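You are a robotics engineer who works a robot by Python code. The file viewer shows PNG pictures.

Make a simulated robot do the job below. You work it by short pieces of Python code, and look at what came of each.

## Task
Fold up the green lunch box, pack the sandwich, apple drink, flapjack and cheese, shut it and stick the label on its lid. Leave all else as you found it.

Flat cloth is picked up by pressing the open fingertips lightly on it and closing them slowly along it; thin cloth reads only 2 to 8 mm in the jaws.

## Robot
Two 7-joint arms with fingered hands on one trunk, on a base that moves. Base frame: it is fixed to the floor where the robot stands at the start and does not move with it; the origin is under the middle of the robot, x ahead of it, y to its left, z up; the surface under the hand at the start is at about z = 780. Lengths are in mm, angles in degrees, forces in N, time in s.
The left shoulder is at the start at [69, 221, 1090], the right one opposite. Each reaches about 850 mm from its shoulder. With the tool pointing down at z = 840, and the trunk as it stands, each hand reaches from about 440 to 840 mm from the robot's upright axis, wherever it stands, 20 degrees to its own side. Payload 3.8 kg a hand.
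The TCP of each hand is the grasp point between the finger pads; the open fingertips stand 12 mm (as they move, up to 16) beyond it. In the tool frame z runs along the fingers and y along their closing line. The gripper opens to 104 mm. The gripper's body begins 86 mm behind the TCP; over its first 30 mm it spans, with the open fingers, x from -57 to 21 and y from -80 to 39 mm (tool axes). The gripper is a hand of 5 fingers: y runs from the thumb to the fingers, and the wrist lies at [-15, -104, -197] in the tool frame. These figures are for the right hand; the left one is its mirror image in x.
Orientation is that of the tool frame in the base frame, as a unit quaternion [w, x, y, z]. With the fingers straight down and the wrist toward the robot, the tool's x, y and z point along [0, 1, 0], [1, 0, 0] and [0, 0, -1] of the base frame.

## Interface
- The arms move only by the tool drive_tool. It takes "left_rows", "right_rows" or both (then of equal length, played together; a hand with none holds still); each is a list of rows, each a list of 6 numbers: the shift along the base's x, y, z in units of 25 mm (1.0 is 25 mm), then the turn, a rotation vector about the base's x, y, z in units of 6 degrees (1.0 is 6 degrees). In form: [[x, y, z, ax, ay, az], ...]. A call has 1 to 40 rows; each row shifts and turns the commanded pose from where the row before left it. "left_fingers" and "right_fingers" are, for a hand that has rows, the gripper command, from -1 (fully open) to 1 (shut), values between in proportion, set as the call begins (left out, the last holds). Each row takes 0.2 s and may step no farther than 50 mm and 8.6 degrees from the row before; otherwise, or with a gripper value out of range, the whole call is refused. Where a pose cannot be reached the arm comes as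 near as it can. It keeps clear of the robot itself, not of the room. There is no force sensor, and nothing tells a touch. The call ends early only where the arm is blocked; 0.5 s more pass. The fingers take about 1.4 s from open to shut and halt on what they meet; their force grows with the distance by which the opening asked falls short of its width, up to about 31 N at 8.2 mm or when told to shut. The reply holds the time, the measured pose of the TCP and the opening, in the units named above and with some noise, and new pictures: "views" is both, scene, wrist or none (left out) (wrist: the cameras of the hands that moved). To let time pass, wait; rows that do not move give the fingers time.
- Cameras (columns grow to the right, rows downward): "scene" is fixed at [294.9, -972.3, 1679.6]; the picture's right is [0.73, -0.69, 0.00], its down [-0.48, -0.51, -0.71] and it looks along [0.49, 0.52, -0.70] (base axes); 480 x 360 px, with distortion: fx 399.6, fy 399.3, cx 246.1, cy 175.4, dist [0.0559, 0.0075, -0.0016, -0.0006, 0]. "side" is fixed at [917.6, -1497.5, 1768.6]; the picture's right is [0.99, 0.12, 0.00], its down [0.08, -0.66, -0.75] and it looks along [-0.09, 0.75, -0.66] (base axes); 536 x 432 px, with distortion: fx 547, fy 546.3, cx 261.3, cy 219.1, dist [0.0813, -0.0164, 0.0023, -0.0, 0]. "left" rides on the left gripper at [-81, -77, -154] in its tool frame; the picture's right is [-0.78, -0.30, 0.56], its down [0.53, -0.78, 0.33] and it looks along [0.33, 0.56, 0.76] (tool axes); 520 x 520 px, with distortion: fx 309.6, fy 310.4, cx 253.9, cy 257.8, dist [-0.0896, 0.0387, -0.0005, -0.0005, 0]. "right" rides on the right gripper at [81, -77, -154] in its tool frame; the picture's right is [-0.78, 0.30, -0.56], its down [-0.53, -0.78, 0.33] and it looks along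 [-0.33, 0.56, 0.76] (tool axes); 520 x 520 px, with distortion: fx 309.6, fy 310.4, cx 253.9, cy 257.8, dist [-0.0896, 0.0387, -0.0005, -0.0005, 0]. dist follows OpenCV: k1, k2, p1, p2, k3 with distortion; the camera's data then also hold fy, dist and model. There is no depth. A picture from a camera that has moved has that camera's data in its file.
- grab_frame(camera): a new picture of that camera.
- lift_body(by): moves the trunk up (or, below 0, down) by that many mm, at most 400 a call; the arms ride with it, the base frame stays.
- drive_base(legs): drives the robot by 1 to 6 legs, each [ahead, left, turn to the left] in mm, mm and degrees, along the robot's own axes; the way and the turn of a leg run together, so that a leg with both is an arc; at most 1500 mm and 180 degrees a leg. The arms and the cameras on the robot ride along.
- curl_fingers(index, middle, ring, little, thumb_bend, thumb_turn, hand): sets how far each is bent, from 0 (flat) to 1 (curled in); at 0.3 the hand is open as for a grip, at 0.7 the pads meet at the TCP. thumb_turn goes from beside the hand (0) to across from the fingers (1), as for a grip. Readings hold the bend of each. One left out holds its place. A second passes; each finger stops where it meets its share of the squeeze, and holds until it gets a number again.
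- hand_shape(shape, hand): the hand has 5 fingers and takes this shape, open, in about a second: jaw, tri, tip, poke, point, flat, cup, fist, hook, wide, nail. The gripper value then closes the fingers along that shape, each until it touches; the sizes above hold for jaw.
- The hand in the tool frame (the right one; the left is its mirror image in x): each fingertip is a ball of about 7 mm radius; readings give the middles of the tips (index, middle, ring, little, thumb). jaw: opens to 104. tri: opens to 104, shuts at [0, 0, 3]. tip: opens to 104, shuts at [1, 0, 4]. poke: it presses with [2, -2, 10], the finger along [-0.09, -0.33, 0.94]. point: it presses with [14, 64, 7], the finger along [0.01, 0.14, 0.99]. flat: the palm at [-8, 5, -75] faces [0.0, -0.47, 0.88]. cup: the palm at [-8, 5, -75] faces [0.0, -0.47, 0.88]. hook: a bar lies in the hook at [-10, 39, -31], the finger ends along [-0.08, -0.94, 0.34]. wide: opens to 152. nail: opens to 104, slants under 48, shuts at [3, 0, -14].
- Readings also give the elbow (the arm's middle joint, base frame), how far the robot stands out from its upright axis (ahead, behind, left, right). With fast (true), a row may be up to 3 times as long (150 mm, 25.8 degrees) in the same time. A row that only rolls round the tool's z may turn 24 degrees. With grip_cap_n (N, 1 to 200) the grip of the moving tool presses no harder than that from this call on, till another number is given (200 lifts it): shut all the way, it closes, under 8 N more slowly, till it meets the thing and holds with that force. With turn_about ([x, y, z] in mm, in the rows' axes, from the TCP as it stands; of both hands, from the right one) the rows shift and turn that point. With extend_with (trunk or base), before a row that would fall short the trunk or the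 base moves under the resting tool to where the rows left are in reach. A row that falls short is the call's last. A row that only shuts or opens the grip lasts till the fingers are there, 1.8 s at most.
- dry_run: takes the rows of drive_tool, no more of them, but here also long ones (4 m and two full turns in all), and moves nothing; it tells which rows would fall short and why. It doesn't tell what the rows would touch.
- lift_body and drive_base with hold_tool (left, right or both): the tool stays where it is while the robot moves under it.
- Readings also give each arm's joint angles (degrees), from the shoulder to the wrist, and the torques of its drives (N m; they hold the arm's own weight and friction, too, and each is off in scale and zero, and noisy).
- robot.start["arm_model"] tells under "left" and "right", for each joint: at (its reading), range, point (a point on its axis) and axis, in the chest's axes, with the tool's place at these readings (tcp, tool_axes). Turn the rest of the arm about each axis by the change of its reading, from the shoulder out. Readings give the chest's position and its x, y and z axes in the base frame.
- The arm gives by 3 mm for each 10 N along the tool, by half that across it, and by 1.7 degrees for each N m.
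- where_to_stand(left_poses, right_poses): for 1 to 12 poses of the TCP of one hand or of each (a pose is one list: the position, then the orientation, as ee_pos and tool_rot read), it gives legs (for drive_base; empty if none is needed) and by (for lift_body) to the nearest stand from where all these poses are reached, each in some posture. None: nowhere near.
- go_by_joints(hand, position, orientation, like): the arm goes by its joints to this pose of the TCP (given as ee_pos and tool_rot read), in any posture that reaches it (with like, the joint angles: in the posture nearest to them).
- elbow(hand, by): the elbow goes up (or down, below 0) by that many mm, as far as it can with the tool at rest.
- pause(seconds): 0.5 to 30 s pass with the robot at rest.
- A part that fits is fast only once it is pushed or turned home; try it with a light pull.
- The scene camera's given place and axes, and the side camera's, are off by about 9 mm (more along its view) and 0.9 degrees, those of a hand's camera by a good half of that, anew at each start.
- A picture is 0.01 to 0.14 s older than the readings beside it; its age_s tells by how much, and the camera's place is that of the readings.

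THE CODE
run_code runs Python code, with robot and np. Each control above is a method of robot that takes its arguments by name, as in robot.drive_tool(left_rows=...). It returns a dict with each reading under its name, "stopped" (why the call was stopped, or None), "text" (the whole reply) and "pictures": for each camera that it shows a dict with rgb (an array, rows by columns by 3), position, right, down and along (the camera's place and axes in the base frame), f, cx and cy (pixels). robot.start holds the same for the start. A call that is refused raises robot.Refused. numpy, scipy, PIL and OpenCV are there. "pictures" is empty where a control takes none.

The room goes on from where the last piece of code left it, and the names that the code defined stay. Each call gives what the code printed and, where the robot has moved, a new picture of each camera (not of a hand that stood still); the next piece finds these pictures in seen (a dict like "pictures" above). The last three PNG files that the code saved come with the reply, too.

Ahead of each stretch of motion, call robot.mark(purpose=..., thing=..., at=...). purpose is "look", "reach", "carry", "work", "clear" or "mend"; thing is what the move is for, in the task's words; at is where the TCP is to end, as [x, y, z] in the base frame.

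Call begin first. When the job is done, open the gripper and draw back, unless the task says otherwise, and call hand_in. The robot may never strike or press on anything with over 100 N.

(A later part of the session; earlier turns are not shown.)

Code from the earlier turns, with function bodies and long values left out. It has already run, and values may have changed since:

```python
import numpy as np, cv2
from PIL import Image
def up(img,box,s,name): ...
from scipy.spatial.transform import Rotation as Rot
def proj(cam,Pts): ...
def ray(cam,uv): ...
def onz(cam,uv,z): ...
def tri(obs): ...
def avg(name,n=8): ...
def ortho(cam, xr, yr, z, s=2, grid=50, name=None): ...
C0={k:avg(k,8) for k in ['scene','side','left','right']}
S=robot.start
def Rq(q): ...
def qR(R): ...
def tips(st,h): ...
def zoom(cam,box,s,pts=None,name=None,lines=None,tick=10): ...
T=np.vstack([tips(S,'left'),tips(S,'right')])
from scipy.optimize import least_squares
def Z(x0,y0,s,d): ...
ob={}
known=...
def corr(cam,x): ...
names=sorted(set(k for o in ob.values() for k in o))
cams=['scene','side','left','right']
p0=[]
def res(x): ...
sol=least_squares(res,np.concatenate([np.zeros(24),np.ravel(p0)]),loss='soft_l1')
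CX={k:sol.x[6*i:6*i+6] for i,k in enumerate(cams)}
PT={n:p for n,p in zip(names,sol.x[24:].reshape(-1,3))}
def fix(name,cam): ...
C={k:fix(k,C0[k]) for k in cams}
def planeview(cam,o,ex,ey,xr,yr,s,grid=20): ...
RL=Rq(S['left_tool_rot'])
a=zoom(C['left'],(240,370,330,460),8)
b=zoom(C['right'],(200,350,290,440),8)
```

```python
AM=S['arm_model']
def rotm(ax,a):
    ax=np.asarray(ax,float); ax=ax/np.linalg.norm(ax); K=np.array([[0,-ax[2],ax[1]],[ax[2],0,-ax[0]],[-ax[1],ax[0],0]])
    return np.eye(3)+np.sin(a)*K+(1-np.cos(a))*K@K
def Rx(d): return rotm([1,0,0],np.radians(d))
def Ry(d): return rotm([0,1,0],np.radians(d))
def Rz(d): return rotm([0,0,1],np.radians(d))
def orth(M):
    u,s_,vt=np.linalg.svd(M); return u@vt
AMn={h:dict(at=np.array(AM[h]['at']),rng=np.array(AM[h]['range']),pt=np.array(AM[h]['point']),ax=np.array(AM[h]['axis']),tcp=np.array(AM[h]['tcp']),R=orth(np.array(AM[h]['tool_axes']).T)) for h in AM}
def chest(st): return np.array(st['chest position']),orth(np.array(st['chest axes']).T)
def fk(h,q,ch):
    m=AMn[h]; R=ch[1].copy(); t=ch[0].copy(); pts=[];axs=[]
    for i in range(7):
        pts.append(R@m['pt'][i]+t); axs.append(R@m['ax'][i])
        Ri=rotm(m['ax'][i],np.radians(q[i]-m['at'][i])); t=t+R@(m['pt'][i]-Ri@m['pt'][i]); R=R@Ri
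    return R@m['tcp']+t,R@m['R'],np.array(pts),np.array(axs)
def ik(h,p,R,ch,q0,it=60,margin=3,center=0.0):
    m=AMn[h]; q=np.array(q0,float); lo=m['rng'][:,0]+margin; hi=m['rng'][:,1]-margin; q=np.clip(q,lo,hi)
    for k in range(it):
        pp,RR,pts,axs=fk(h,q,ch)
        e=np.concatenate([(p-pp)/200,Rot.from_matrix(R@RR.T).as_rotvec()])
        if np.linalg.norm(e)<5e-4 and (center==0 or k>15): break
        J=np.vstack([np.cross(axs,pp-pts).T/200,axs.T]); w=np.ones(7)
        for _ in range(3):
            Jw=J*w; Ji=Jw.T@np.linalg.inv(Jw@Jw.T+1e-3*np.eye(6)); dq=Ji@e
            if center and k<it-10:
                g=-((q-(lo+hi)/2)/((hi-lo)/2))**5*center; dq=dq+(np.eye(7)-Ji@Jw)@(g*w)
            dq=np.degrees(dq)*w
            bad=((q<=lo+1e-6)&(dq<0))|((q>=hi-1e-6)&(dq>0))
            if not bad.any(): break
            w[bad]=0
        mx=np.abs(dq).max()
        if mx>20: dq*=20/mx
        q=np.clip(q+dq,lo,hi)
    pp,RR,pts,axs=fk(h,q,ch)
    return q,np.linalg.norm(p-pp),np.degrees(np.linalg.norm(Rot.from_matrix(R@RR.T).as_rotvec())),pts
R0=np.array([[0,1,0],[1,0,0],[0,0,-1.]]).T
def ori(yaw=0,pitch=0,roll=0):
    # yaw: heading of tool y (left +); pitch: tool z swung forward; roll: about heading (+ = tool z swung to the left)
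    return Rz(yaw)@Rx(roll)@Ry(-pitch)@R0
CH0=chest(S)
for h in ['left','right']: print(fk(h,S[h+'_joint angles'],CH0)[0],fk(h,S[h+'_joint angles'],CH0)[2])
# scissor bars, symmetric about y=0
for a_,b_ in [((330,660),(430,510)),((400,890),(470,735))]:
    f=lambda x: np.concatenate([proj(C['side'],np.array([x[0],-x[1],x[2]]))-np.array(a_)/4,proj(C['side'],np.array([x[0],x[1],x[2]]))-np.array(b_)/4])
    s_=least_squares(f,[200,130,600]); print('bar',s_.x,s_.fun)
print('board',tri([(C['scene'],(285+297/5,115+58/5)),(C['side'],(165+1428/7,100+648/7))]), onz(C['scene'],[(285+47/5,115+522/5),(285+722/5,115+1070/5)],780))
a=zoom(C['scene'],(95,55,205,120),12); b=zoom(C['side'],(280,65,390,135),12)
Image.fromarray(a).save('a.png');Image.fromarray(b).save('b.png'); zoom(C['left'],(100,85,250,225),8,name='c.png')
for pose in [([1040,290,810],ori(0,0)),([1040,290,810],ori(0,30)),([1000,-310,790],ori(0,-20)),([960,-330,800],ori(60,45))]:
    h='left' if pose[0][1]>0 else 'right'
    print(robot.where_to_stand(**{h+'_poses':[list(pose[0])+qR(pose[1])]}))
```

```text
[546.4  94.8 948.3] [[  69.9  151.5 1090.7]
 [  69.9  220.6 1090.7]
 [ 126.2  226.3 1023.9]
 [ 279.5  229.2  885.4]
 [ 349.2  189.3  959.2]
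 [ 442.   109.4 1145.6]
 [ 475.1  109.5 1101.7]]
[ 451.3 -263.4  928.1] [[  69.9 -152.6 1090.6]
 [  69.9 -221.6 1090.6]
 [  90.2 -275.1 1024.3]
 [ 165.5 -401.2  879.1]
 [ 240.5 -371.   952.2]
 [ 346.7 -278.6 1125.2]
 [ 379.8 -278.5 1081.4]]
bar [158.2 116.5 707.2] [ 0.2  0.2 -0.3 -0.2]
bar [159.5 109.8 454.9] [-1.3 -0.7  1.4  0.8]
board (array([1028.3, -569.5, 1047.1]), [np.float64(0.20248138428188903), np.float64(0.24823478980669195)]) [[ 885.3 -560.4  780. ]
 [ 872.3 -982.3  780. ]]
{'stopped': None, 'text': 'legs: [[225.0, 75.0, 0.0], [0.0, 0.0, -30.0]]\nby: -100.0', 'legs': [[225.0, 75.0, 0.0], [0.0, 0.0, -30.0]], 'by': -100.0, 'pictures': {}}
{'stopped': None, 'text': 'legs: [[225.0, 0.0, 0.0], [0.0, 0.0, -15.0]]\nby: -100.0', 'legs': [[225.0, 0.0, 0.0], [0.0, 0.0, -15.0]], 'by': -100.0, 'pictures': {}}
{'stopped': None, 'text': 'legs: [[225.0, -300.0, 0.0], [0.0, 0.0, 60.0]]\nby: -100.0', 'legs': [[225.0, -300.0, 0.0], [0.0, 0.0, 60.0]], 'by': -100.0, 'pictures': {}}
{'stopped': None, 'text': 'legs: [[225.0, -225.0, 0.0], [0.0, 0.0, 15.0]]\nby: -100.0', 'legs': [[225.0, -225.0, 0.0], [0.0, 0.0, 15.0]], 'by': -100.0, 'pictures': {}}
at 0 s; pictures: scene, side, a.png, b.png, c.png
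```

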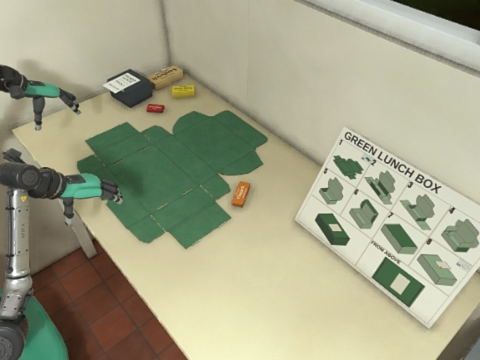

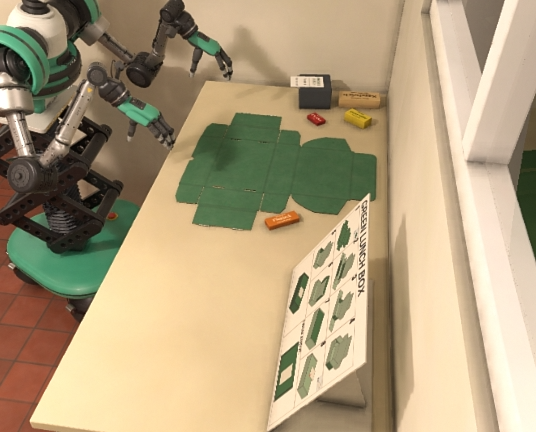

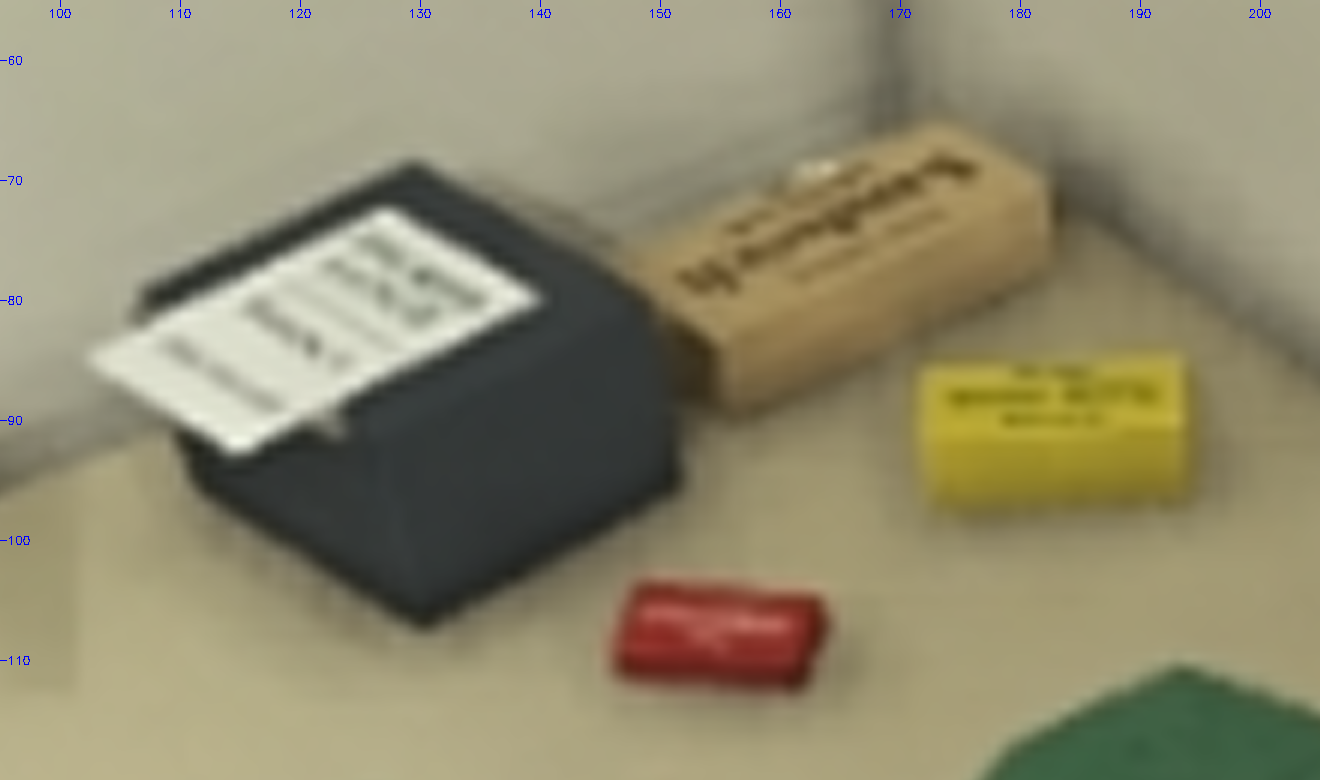

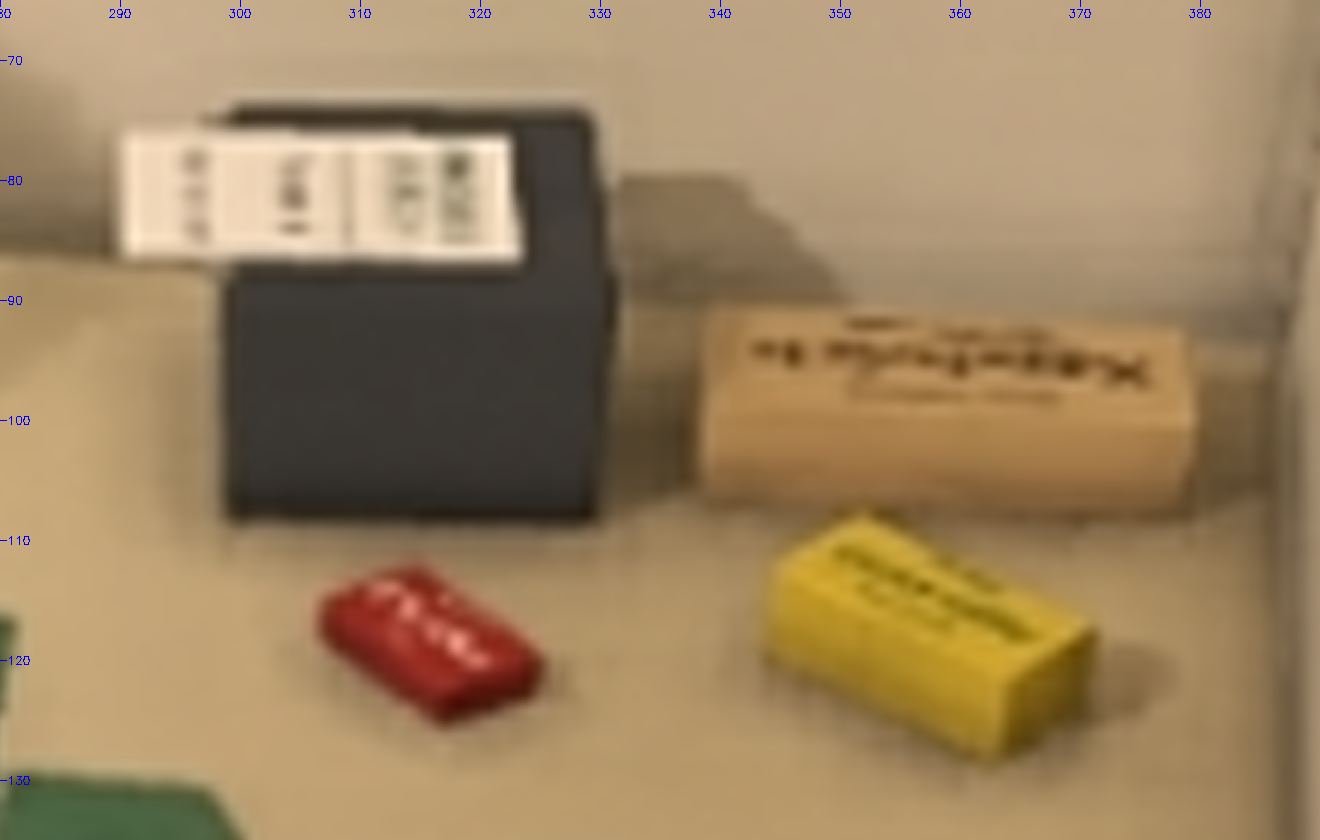

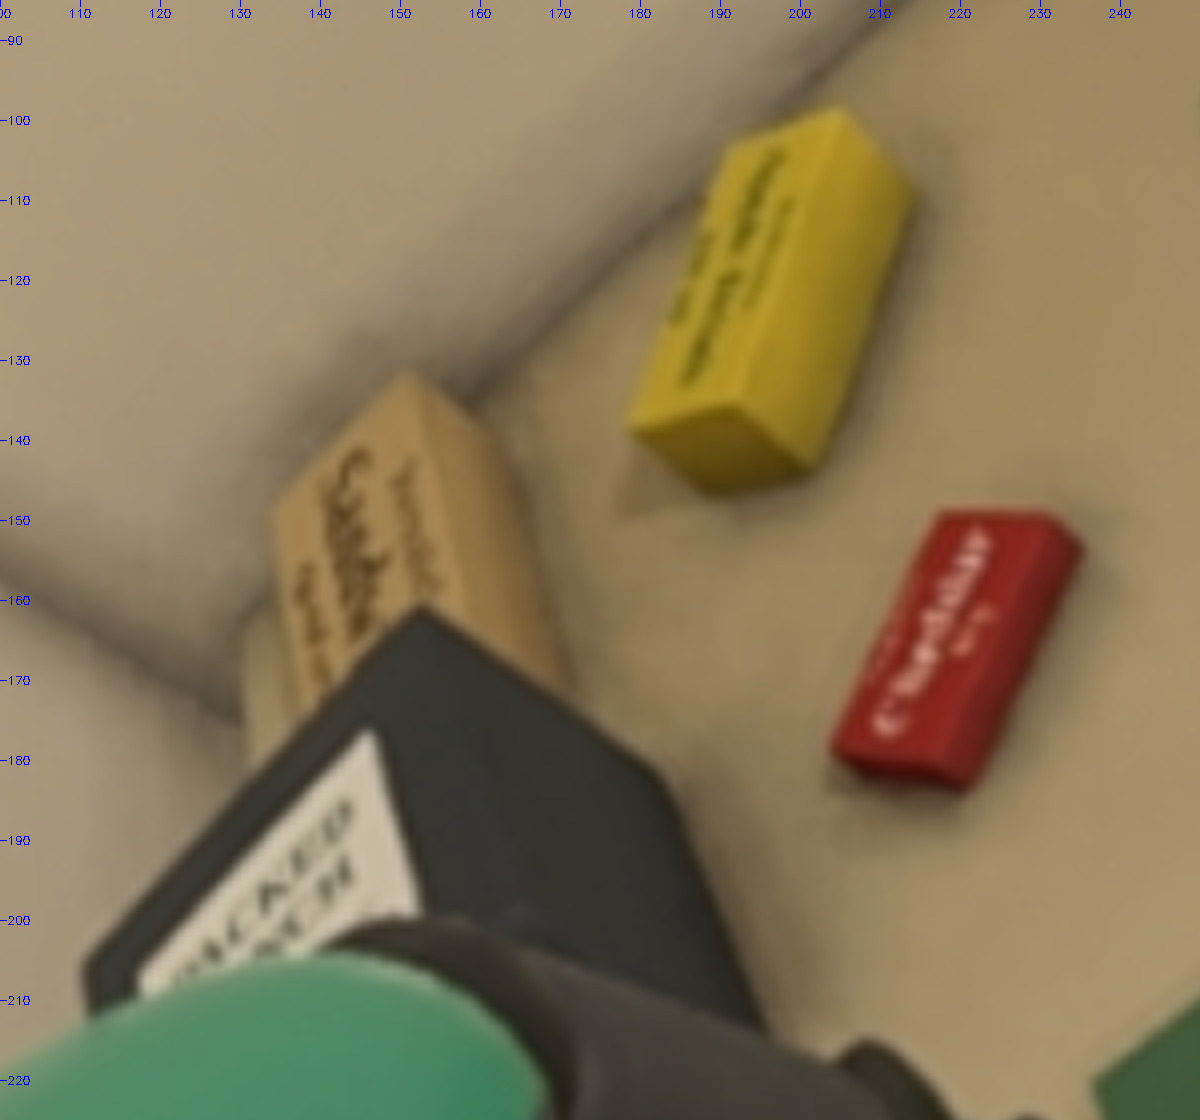

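```python
def sc(p): return (95+p[0]/12,55+p[1]/12)
def sd(p): return (280+p[0]/12,65+p[1]/12)
def lf(p): return (100+p[0]/8,85+p[1]/8)
def t3(n,a=None,b=None,c=None):
    o=[]
    if a: o.append((C['scene'],sc(a)))
    if b: o.append((C['side'],sd(b)))
    if c: o.append((C['left'],lf(c)))
    p,e=tri(o); print(n,p,np.round(e,1)); return p
t3('label FL',(85,358),(120,128)); t3('label FR',(235,457),(120,260)); t3('label BR',(545,298),(524,262),(369,728)); t3('label BL',(385,205),(512,135),(137,975))
t3('disp topBL',(413,158),(592,108),(82,965)); t3('disp topBR',(668,320),(617,290),(422,603)); t3('disp botFR',(425,632),(226,522)); t3('disp botBR',(685,485),(600,522),(660,770))
t3('sand topBR',(1050,180),(1195,428),(410,368)); t3('sand topBL',(940,118),(1180,322),(270,510)); t3('sand topFR',(722,345),(698,412)); t3('sand botFR',(738,420),(700,502))
t3('drink top near-left',(920,362),(765,570),(630,430)); t3('drink top b',(1183,352),(1100,630),(838,105));t3('drink top c',(1190,422),(1005,682),(838,105));
t3('d1',(920,362),(865,510),(630,430));t3('d2',(922,432),(765,570),(735,403));t3('d3',(1183,352),(1100,630),(728,148)); t3('d bot',(930,505),(765,655),(820,468))
t3('ch1',(635,580),(415,565),(832,748));t3('ch2',(612,650),(318,605),(945,770));t3('ch3',(808,665),(445,698),(1050,513));t3('ch4',(828,597),(545,660),(940,512))
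print('corner',tri([(C['scene'],sc((895,130))),(C['side'],sd((1265,330)))]))
ortho(C['side'],(400,1200),(-700,500),782,1.2,50,'a.png');
ortho(C['scene'],(400,1200),(-700,500),782,1.2,50,'b.png');
```

```text
label FL [788.7 310.4 857.3] [0.2 0.2]
label FR [795.9 237.7 853.8] [0. 0.]
label BR [911.5 247.7 856.5] [0.2 0.1 0.5]
label BL [903.9 325.5 856.9] [0.1 0.2 0.4]
disp topBL [926.7 346.4 855.8] [0.1 0.1 0.1]
disp topBR [938.8 228.4 853.4] [2.1 1.6 1.5]
disp botFR [832.1 217.  783.6] [0.1 0.1]
disp botBR [939.6 231.1 783.5] [0.4 0.2 0.4]
sand topBR [1108.3  254.6  815.5] [0.2 0.5 0.4]
sand topBL [1104.3  310.8  817.5] [0.1 0.  0.3]
sand topFR [965.6 239.6 818.2] [0.3 0.4]
sand botFR [969.2 244.6 786.2] [0.3 0.3]
drink top near-left [996.3 185.  814.7] [3.  5.1 4.4]
drink top b [1072.4  126.4  816. ] [2.5 2.1 7.2]
drink top c [1055.2  114.5  811.2] [0.5 0.8 1. ]
d1 [1013.4  197.9  811.9] [0.3 0.2 0.7]
d2 [988.4 166.6 810.9] [0.5 0.7 0.6]
d3 [1080.2  146.8  810.8] [0.3 0.6 0.5]
d bot [989.7 166.4 783.3] [0.3 0.4 0.3]
ch1 [888.2 180.3 795.4] [0.3 0.2 0.3]
ch2 [862.9 158.4 792.6] [0.2 0.1 0.3]
ch3 [902.8 114.  792.6] [0.5 0.5 1.1]
ch4 [928.6 137.2 793.2] [0.2 0.3 0.6]
corner (array([1137.8,  393.9,  768.4]), [np.float64(1.024910111436107), np.float64(1.2107097990451872)])
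at 0 s; pictures: a.png, b.png
```

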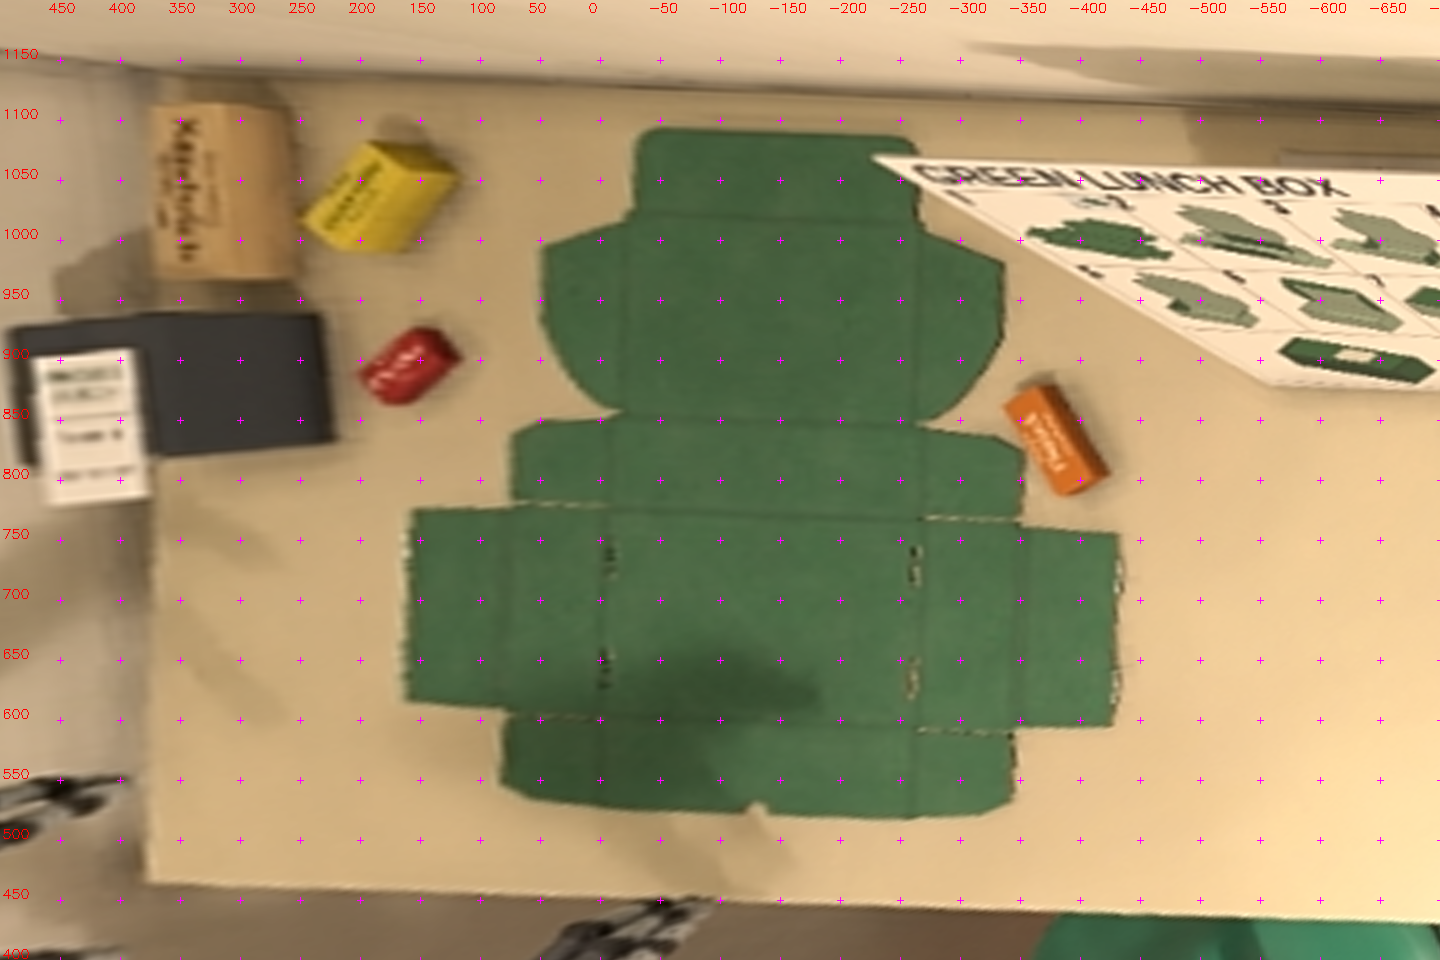

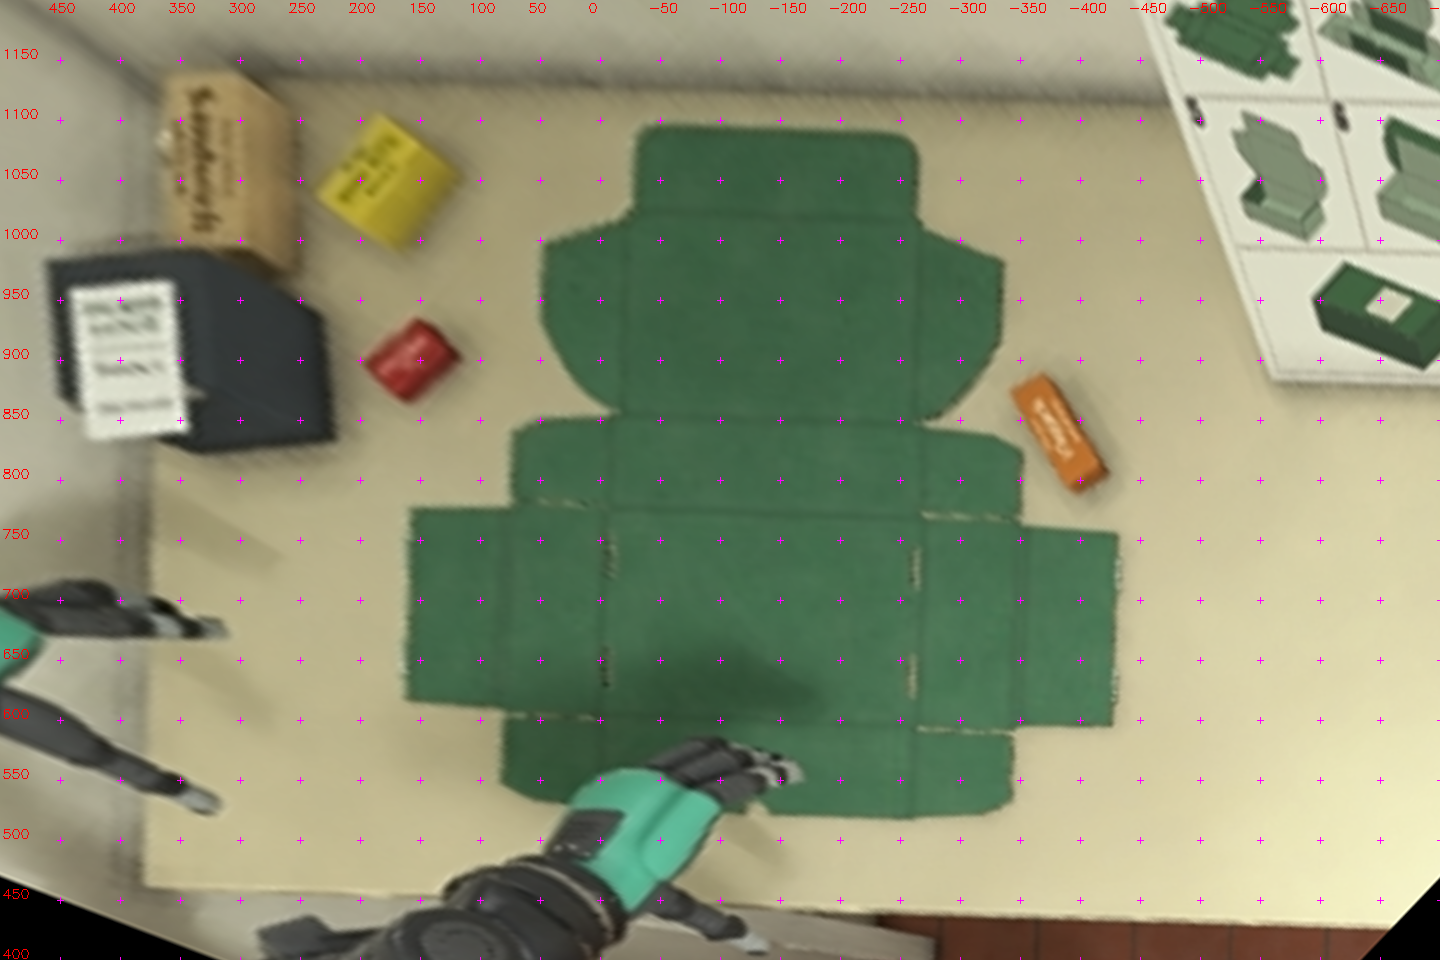

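```python
ZT=780.3
BOX=dict(c=np.array([686.1,-135.5]),yaw=-2.1)
def B(u,v,h=0,box=None):
    box=box or BOX
    return np.array([box['c'][0],box['c'][1],ZT])+Rz(box['yaw'])@np.array([u,v,h],float)
def mir(h,p): 
    p=np.array(p,float); 
    return p*np.array([-1,1,1]) if h=='left' else p
def tcp_for(h,pt,R,loc): return np.array(pt,float)-R@mir(h,loc)
def chest_at(x,y,dz=0,hd=0):
    return np.array([x,y,dz])+Rz(hd)@np.array([29.1,2.9,1098.7]),Rz(hd)@CH0[1]
POKE=[2,-2,10]; THN=[0,-27,-3]; IDX=[6,59,4]
keys=[('Lpin1','left',B(25,60,2),ori(-35,0),POKE),('Rfr0','right',B(-166,-70,0),ori(-2,25),THN),('Rfr1','right',B(-60,-70,75),ori(-2,25),THN),
('Lpin2','left',B(-35,40,2),ori(-35,5),POKE),('Rflap','right',[935,-333,ZT],ori(65,25),THN),('Rlid90','right',B(88,-175,190),ori(90,55),THN),('Rside0','right',B(0,-294,0),ori(88,25),THN),
('Rside1','right',B(0,-140,150),ori(88,25),THN),('Rin','right',B(0,-110,22),ori(88,0),IDX),('Lside0','left',B(0,294,0),ori(-70,20),THN),('Lside1','left',B(0,140,150),ori(-80,20),THN),('Lin','left',B(0,110,22),ori(-92,0),IDX),('Rpin','right',B(-20,-40,2),ori(35,0),POKE)]
def marg(h,q):
    r=AMn[h]['rng']; m=np.minimum(q-r[:,0],r[:,1]-q); return m.min(),int(m.argmin())+1
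seed={'left':[30,40,0,100,20,-90,20],'right':[30,40,0,100,20,-90,20]}
for st in [(130,-135,0),(130,-135,80),(180,-135,0),(180,-135,80),(230,-135,0),(230,-135,80),(230,-135,140)]:
    print(st); ch=chest_at(*st); out=[]
    for n,h,pt,R,loc in keys:
        q,ep,er,pts=ik(h,tcp_for(h,pt,R,loc),R,ch,seed[h],center=0.3,margin=1)
        out.append('%s:%s m%d(j%d) ez%d'%(n,'ok' if ep<1 and er<1 else 'X%d'%ep,*marg(h,q),pts[3][2]))
    print('  '+' | '.join(out))
```

```text
(130, -135, 0)
  Lpin1:ok m40(j6) ez889 | Rfr0:ok m5(j4) ez812 | Rfr1:ok m14(j4) ez822 | Lpin2:ok m31(j4) ez859 | Rflap:X102 m3(j4) ez1032 | Rlid90:ok m14(j6) ez1000 | Rside0:ok m21(j6) ez926 | Rside1:ok m29(j6) ez944 | Rin:ok m29(j6) ez945 | Lside0:ok m35(j6) ez906 | Lside1:ok m33(j6) ez945 | Lin:ok m27(j6) ez952 | Rpin:ok m37(j6) ez875
(130, -135, 80)
  Lpin1:ok m42(j2) ez941 | Rfr0:ok m17(j4) ez897 | Rfr1:ok m21(j4) ez890 | Lpin2:ok m38(j4) ez917 | Rflap:X122 m6(j4) ez1071 | Rlid90:X2 m4(j4) ez1111 | Rside0:ok m22(j6) ez992 | Rside1:ok m32(j6) ez993 | Rin:ok m33(j6) ez993 | Lside0:ok m38(j6) ez968 | Lside1:ok m37(j6) ez992 | Lin:ok m31(j6) ez1001 | Rpin:ok m44(j4) ez927
(180, -135, 0)
  Lpin1:ok m36(j4) ez875 | Rfr0:X3 m1(j4) ez826 | Rfr1:ok m5(j4) ez810 | Lpin2:ok m21(j4) ez850 | Rflap:X54 m21(j4) ez987 | Rlid90:ok m19(j6) ez935 | Rside0:ok m24(j6) ez913 | Rside1:ok m32(j6) ez928 | Rin:ok m31(j6) ez938 | Lside0:ok m37(j6) ez896 | Lside1:ok m35(j6) ez931 | Lin:ok m29(j6) ez942 | Rpin:ok m26(j4) ez865
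(180, -135, 80)
  Lpin1:ok m43(j4) ez927 | Rfr0:ok m12(j4) ez916 | Rfr1:ok m13(j4) ez887 | Lpin2:ok m28(j4) ez908 | Rflap:X84 m21(j4) ez1035 | Rlid90:ok m18(j6) ez998 | Rside0:ok m25(j6) ez973 | Rside1:ok m34(j6) ez978 | Rin:ok m35(j6) ez984 | Lside0:ok m40(j6) ez957 | Lside1:ok m39(j6) ez979 | Lin:ok m33(j6) ez988 | Rpin:ok m33(j4) ez916
(230, -135, 0)
  Lpin1:ok m25(j4) ez865 | Rfr0:X14 m1(j4) ez849 | Rfr1:X9 m1(j4) ez799 | Lpin2:ok m11(j4) ez843 | Rflap:ok m14(j4) ez997 | Rlid90:ok m23(j6) ez901 | Rside0:ok m26(j6) ez909 | Rside1:ok m32(j4) ez917 | Rin:ok m33(j6) ez935 | Lside0:ok m39(j6) ez894 | Lside1:ok m29(j4) ez922 | Lin:ok m31(j6) ez938 | Rpin:ok m16(j4) ez857
(230, -135, 80)
  Lpin1:ok m32(j4) ez917 | Rfr0:ok m8(j4) ez940 | Rfr1:ok m6(j4) ez892 | Lpin2:ok m19(j4) ez904 | Rflap:X31 m27(j4) ez1017 | Rlid90:ok m21(j6) ez963 | Rside0:ok m28(j6) ez968 | Rside1:ok m35(j4) ez971 | Rin:ok m37(j6) ez982 | Lside0:ok m42(j6) ez955 | Lside1:ok m32(j4) ez973 | Lin:ok m35(j6) ez983 | Rpin:ok m23(j4) ez909
(230, -135, 140)
  Lpin1:ok m39(j4) ez966 | Rfr0:ok m20(j4) ez999 | Rfr1:ok m14(j4) ez956 | Lpin2:ok m27(j4) ez959 | Rflap:X60 m1(j4) ez1112 | Rlid90:ok m20(j6) ez1016 | Rside0:ok m28(j6) ez1013 | Rside1:ok m38(j6) ez1015 | Rin:ok m41(j6) ez1021 | Lside0:ok m44(j6) ez1001 | Lside1:ok m36(j4) ez1016 | Lin:ok m38(j6) ez1023 | Rpin:ok m31(j4) ez960
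at 0 s; pictures: none, as the robot has not moved
```

```python
from scipy.interpolate import PchipInterpolator
from scipy.spatial.transform import RotationSpline, Slerp
ST=dict(S); CMD={h:(np.array(S[h+'_ee_pos'],float),Rq(S[h+'_tool_rot'])) for h in ['left','right']}
LOG=[]
def meas(h,st=None):
    st=st or ST; return np.array(st[h+'_ee_pos'],float),Rq(st[h+'_tool_rot'])
def upd(r):
    global ST
    ST.update({k:v for k,v in r.items() if k not in('pictures','text')}); LOG.append({k:v for k,v in r.items() if k!='pictures'})
    if r.get('stopped'): print('STOPPED:',r['stopped'])
    return r
def show(hs=('left','right')):
    for h in hs:
        p,R=meas(h); e=p-CMD[h][0]; er=np.degrees(Rot.from_matrix(R@CMD[h][1].T).as_rotvec())
        print(h,'tcp',p,'err',e,'rot err',er,'w',ST[h+'_width'],ST[h+'_shape'],'bend',ST[h+'_bend'],'\n   q',ST[h+'_joint angles'],'tq',ST[h+'_joint torques'],'elb',ST[h+'_elbow'])
def sync(*hs):
    for h in hs: CMD[h]=meas(h)
def path(h,wps,step,deg,smooth=True,start=None):
    W=[start or CMD[h]]+[(np.array(p,float),R) for p,R in wps]
    s=[0]
    for a,b in zip(W[:-1],W[1:]):
        s.append(s[-1]+max(np.linalg.norm(b[0]-a[0])/step,np.degrees(Rot.from_matrix(b[1]@a[1].T).magnitude())/deg,1e-3))
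    s=np.array(s); Pp=np.array([w[0] for w in W]); sl=Slerp(s,Rot.from_matrix([w[1] for w in W]))
    fp=PchipInterpolator(s,Pp) if smooth and len(W)>2 else (lambda t: np.array([np.interp(t,s,Pp[:,i]) for i in range(3)]).T)
    return s[-1],(lambda f:(fp(np.clip(f,0,1)*s[-1]),sl(np.clip(f,0,1)*s[-1]).as_matrix()))
def plan(left=None,right=None,step=30,deg=6,smooth=True,ease=True,nmin=1):
    pa={h:path(h,w,step,deg,smooth) for h,w in (('left',left),('right',right)) if w}
    n=max(nmin,int(np.ceil(max(v[0] for v in pa.values())-1e-6)))
    while True:
        w=np.ones(n+(1 if ease and n>2 else 0))
        if ease and n>2: w[0]=w[-1]=0.5
        f=np.cumsum(w)/w.sum(); out={h:list(zip(*v[1](f))) for h,v in pa.items()}
        ok=True
        for h in out:
            rw=np.array(torows(h,out[h]))
            if np.linalg.norm(rw[:,:3],axis=1).max()*25>48 or np.linalg.norm(rw[:,3:],axis=1).max()*6>8.4: ok=False
        if ok: return out
        n+=1
def torows(h,poses):
    rows=[];p0,Rr=CMD[h]
    for p,R in poses:
        rows.append(list((p-p0)/25)+list(np.degrees(Rot.from_matrix(R@Rr.T).as_rotvec())/6)); p0,Rr=p,R
    return [[float(x) for x in r] for r in rows]
def dry(pl):
    r=robot.dry_run(**{h+'_rows':torows(h,pl[h])[:40] for h in pl}); print('dry:',r['text']); return r
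def run(pl,**kw):
    n=len(next(iter(pl.values())))
    for i in range(0,n,40):
        r=upd(robot.drive_tool(**{h+'_rows':torows(h,pl[h][i:i+40]) for h in pl},**kw))
        if r.get('stopped'):
            print(r['text'][:600]); return r
        for h in pl: CMD[h]=pl[h][i:i+40][-1]
    return r
def mark(p,t,at): robot.mark(purpose=p,thing=t,at=[round(float(x),1) for x in at])
def cam(name,n=3): return fix(name,avg(name,n))
mark('reach','green lunch box',B(15,95,12))
r=upd(robot.hand_shape(shape='poke',hand='left')); print(r['text'])
r=upd(robot.hand_shape(shape='nail',hand='right')); print(r['right_fingertips'],r['right_bend'],r['right_width'])
```

```text
clock: 1.6
left_ee_pos: [546.5, 95.3, 947.3]
left_tool_rot: [0.0, 0.707, 0.707, 0.0]
left_width: 0.0
left_shape: poke
left_bend: [0.66, 0.92, 0.92, 0.93, 1.0, 0.95]
left_fingertips: [[-1.4, 6.8, 4.9], [8.9, -4.9, -45.3], [24.9, -6.9, -50.7], [37.6, -9.1, -57.0], [-10.1, -0.2, -38.8]]
left_joint angles: [52.2, 3.8, -21.2, 113.2, 5.1, -114.7, 23.2]
left_joint torques: [14.35, -1.45, 1.93, 4.34, -0.24, 0.63, -0.05]
left_elbow: [278.2, 229.8, 883.7]
right_ee_pos: [451.7, -262.1, 927.3]
right_tool_rot: [-0.001, 0.707, 0.707, -0.001]
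right_width: 103.6
right_shape: jaw
right_bend: [0.3, 0.3, 0.3, 0.3, 0.3, 0.97]
right_fingertips: [[5.7, 58.1, 3.1], [-10.5, 58.9, 4.1], [-27.3, 59.3, 1.1], [-43.0, 57.0, -18.9], [0.4, -59.0, 1.6]]
right_joint angles: [29.0, 37.6, 3.3, 136.9, 38.9, -109.4, 26.1]
right_joint torques: [9.3, 5.0, 4.68, 2.96, -0.37, 0.77, 0.03]
right_elbow: [167.0, -400.5, 877.9]
trunk travel left (down, up): [-174.0, 283.0]
robot x, y, heading: [1.9, -3.5, -0.1]
stands out: [589.0, 316.0, 292.0, 477.0]
chest position: [31.0, -0.6, 1098.7]
chest axes: [[0.9782, 0.0, -0.2079], [0.0, 1.0, 0.0001], [0.2079, -0.0001, 0.9782]]
[[1.5, 57.8, 3.0], [-9.0, -4.1, -41.8], [-24.2, -8.5, -50.0], [-35.5, -10.1, -54.5], [0.4, -59.0, 1.6]] [0.31, 0.9, 0.92, 0.92, 0.3, 0.97] 103.2
at 2 s; pictures: scene, left, side
```

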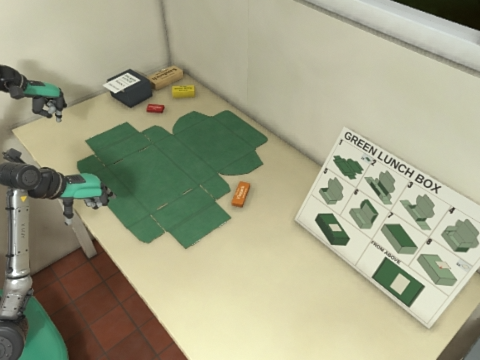

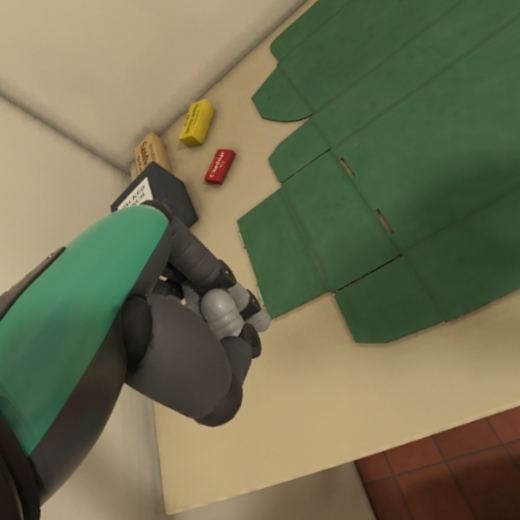

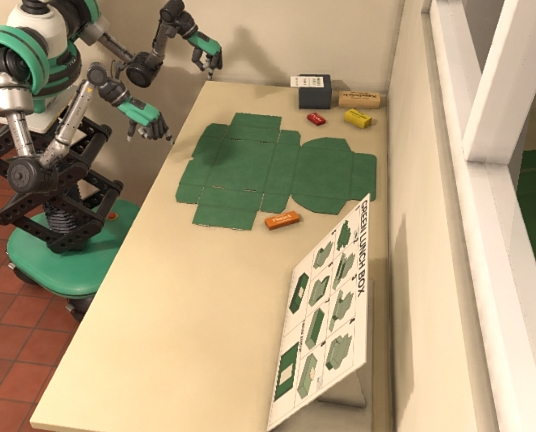

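```python
POKE=np.array([1.4,6.8,4.9])
RLp=ori(-30,0); pL=tcp_for('left',B(15,92,2.5+7+12),RLp,POKE)
RRs=ori(-2.1,25); pR=tcp_for('right',B(-182,-70,30),RRs,[0,-24,-3])
pl=plan(left=[((CMD['left'][0]+pL)/2+[15,-10,25],ori(-18,0)),(pL,RLp)],right=[(pR+[-15,-10,40],ori(-2,18)),(pR,RRs)],step=28)
dry(pl)
mark('reach','green lunch box, front wall',pR)
r=run(pl,right_fingers=0.35); show(); print(ST['right_fingertips'],ST['left_fingertips'])
cR=cam('right'); cL=cam('left')
zoom(cR,(150,220,400,470),5,tips(ST,'right'),'a.png')
zoom(cam('side'),(130,40,290,200),7,np.vstack([tips(ST,'right'),tips(ST,'left')]),'b.png')
zoom(cam('scene'),(20,100,180,260),7,np.vstack([tips(ST,'right'),tips(ST,'left')]),'c.png')
```

```text
dry: every row is in reach
left fingertips at the last pose, as now bent (base frame): [[696.0, -42.0, 804.0], [699.0, -30.0, 854.0], [705.0, -15.0, 862.0], [709.0, -3.0, 868.0], [693.0, -44.0, 848.0]]
right fingertips at the last pose, as now bent (base frame): [[577.0, -201.0, 839.0], [502.0, -209.0, 854.0], [494.0, -224.0, 859.0], [490.0, -235.0, 863.0], [471.0, -199.0, 791.0]]
left tcp [696.3 -39.  806.6] err [-3.   0.5 -0.1] rot err [0.  0.  0.3] w 0.0 poke bend [0.71, 0.93, 0.95, 0.96, 1.0, 1.0] 
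   q [73.4, -0.3, -46.1, 51.2, 36.4, -63.4, 5.8] tq [18.85, -2.96, 3.56, 6.07, -0.12, 0.86, 0.05] elb [335.4, 199.0, 969.4]
right tcp [ 522.8 -201.5  816.3] err [-1.9 -1.9 -1.4] rot err [ 0.1 -0.   0.1] w 33.8 nail bend [0.69, 0.93, 0.95, 0.96, 0.49, 1.0] 
   q [8.1, 32.9, -14.5, 132.0, -2.4, -63.1, 37.7] tq [7.0, 2.88, 4.7, 5.9, -0.61, 0.92, 0.04] elb [80.0, -373.5, 839.0]
[[2.5, 23.3, -13.4], [-9.1, -3.9, -46.3], [-24.2, -7.0, -55.1], [-36.4, -8.2, -61.5], [1.3, -25.4, -14.3]] [[-3.5, -0.7, 2.2], [9.5, -4.2, -47.0], [25.1, -7.0, -55.0], [37.3, -8.8, -60.9], [-6.6, -3.1, -40.8]]
at 5 s; pictures: scene, right, left, side, a.png, b.png, c.png
```

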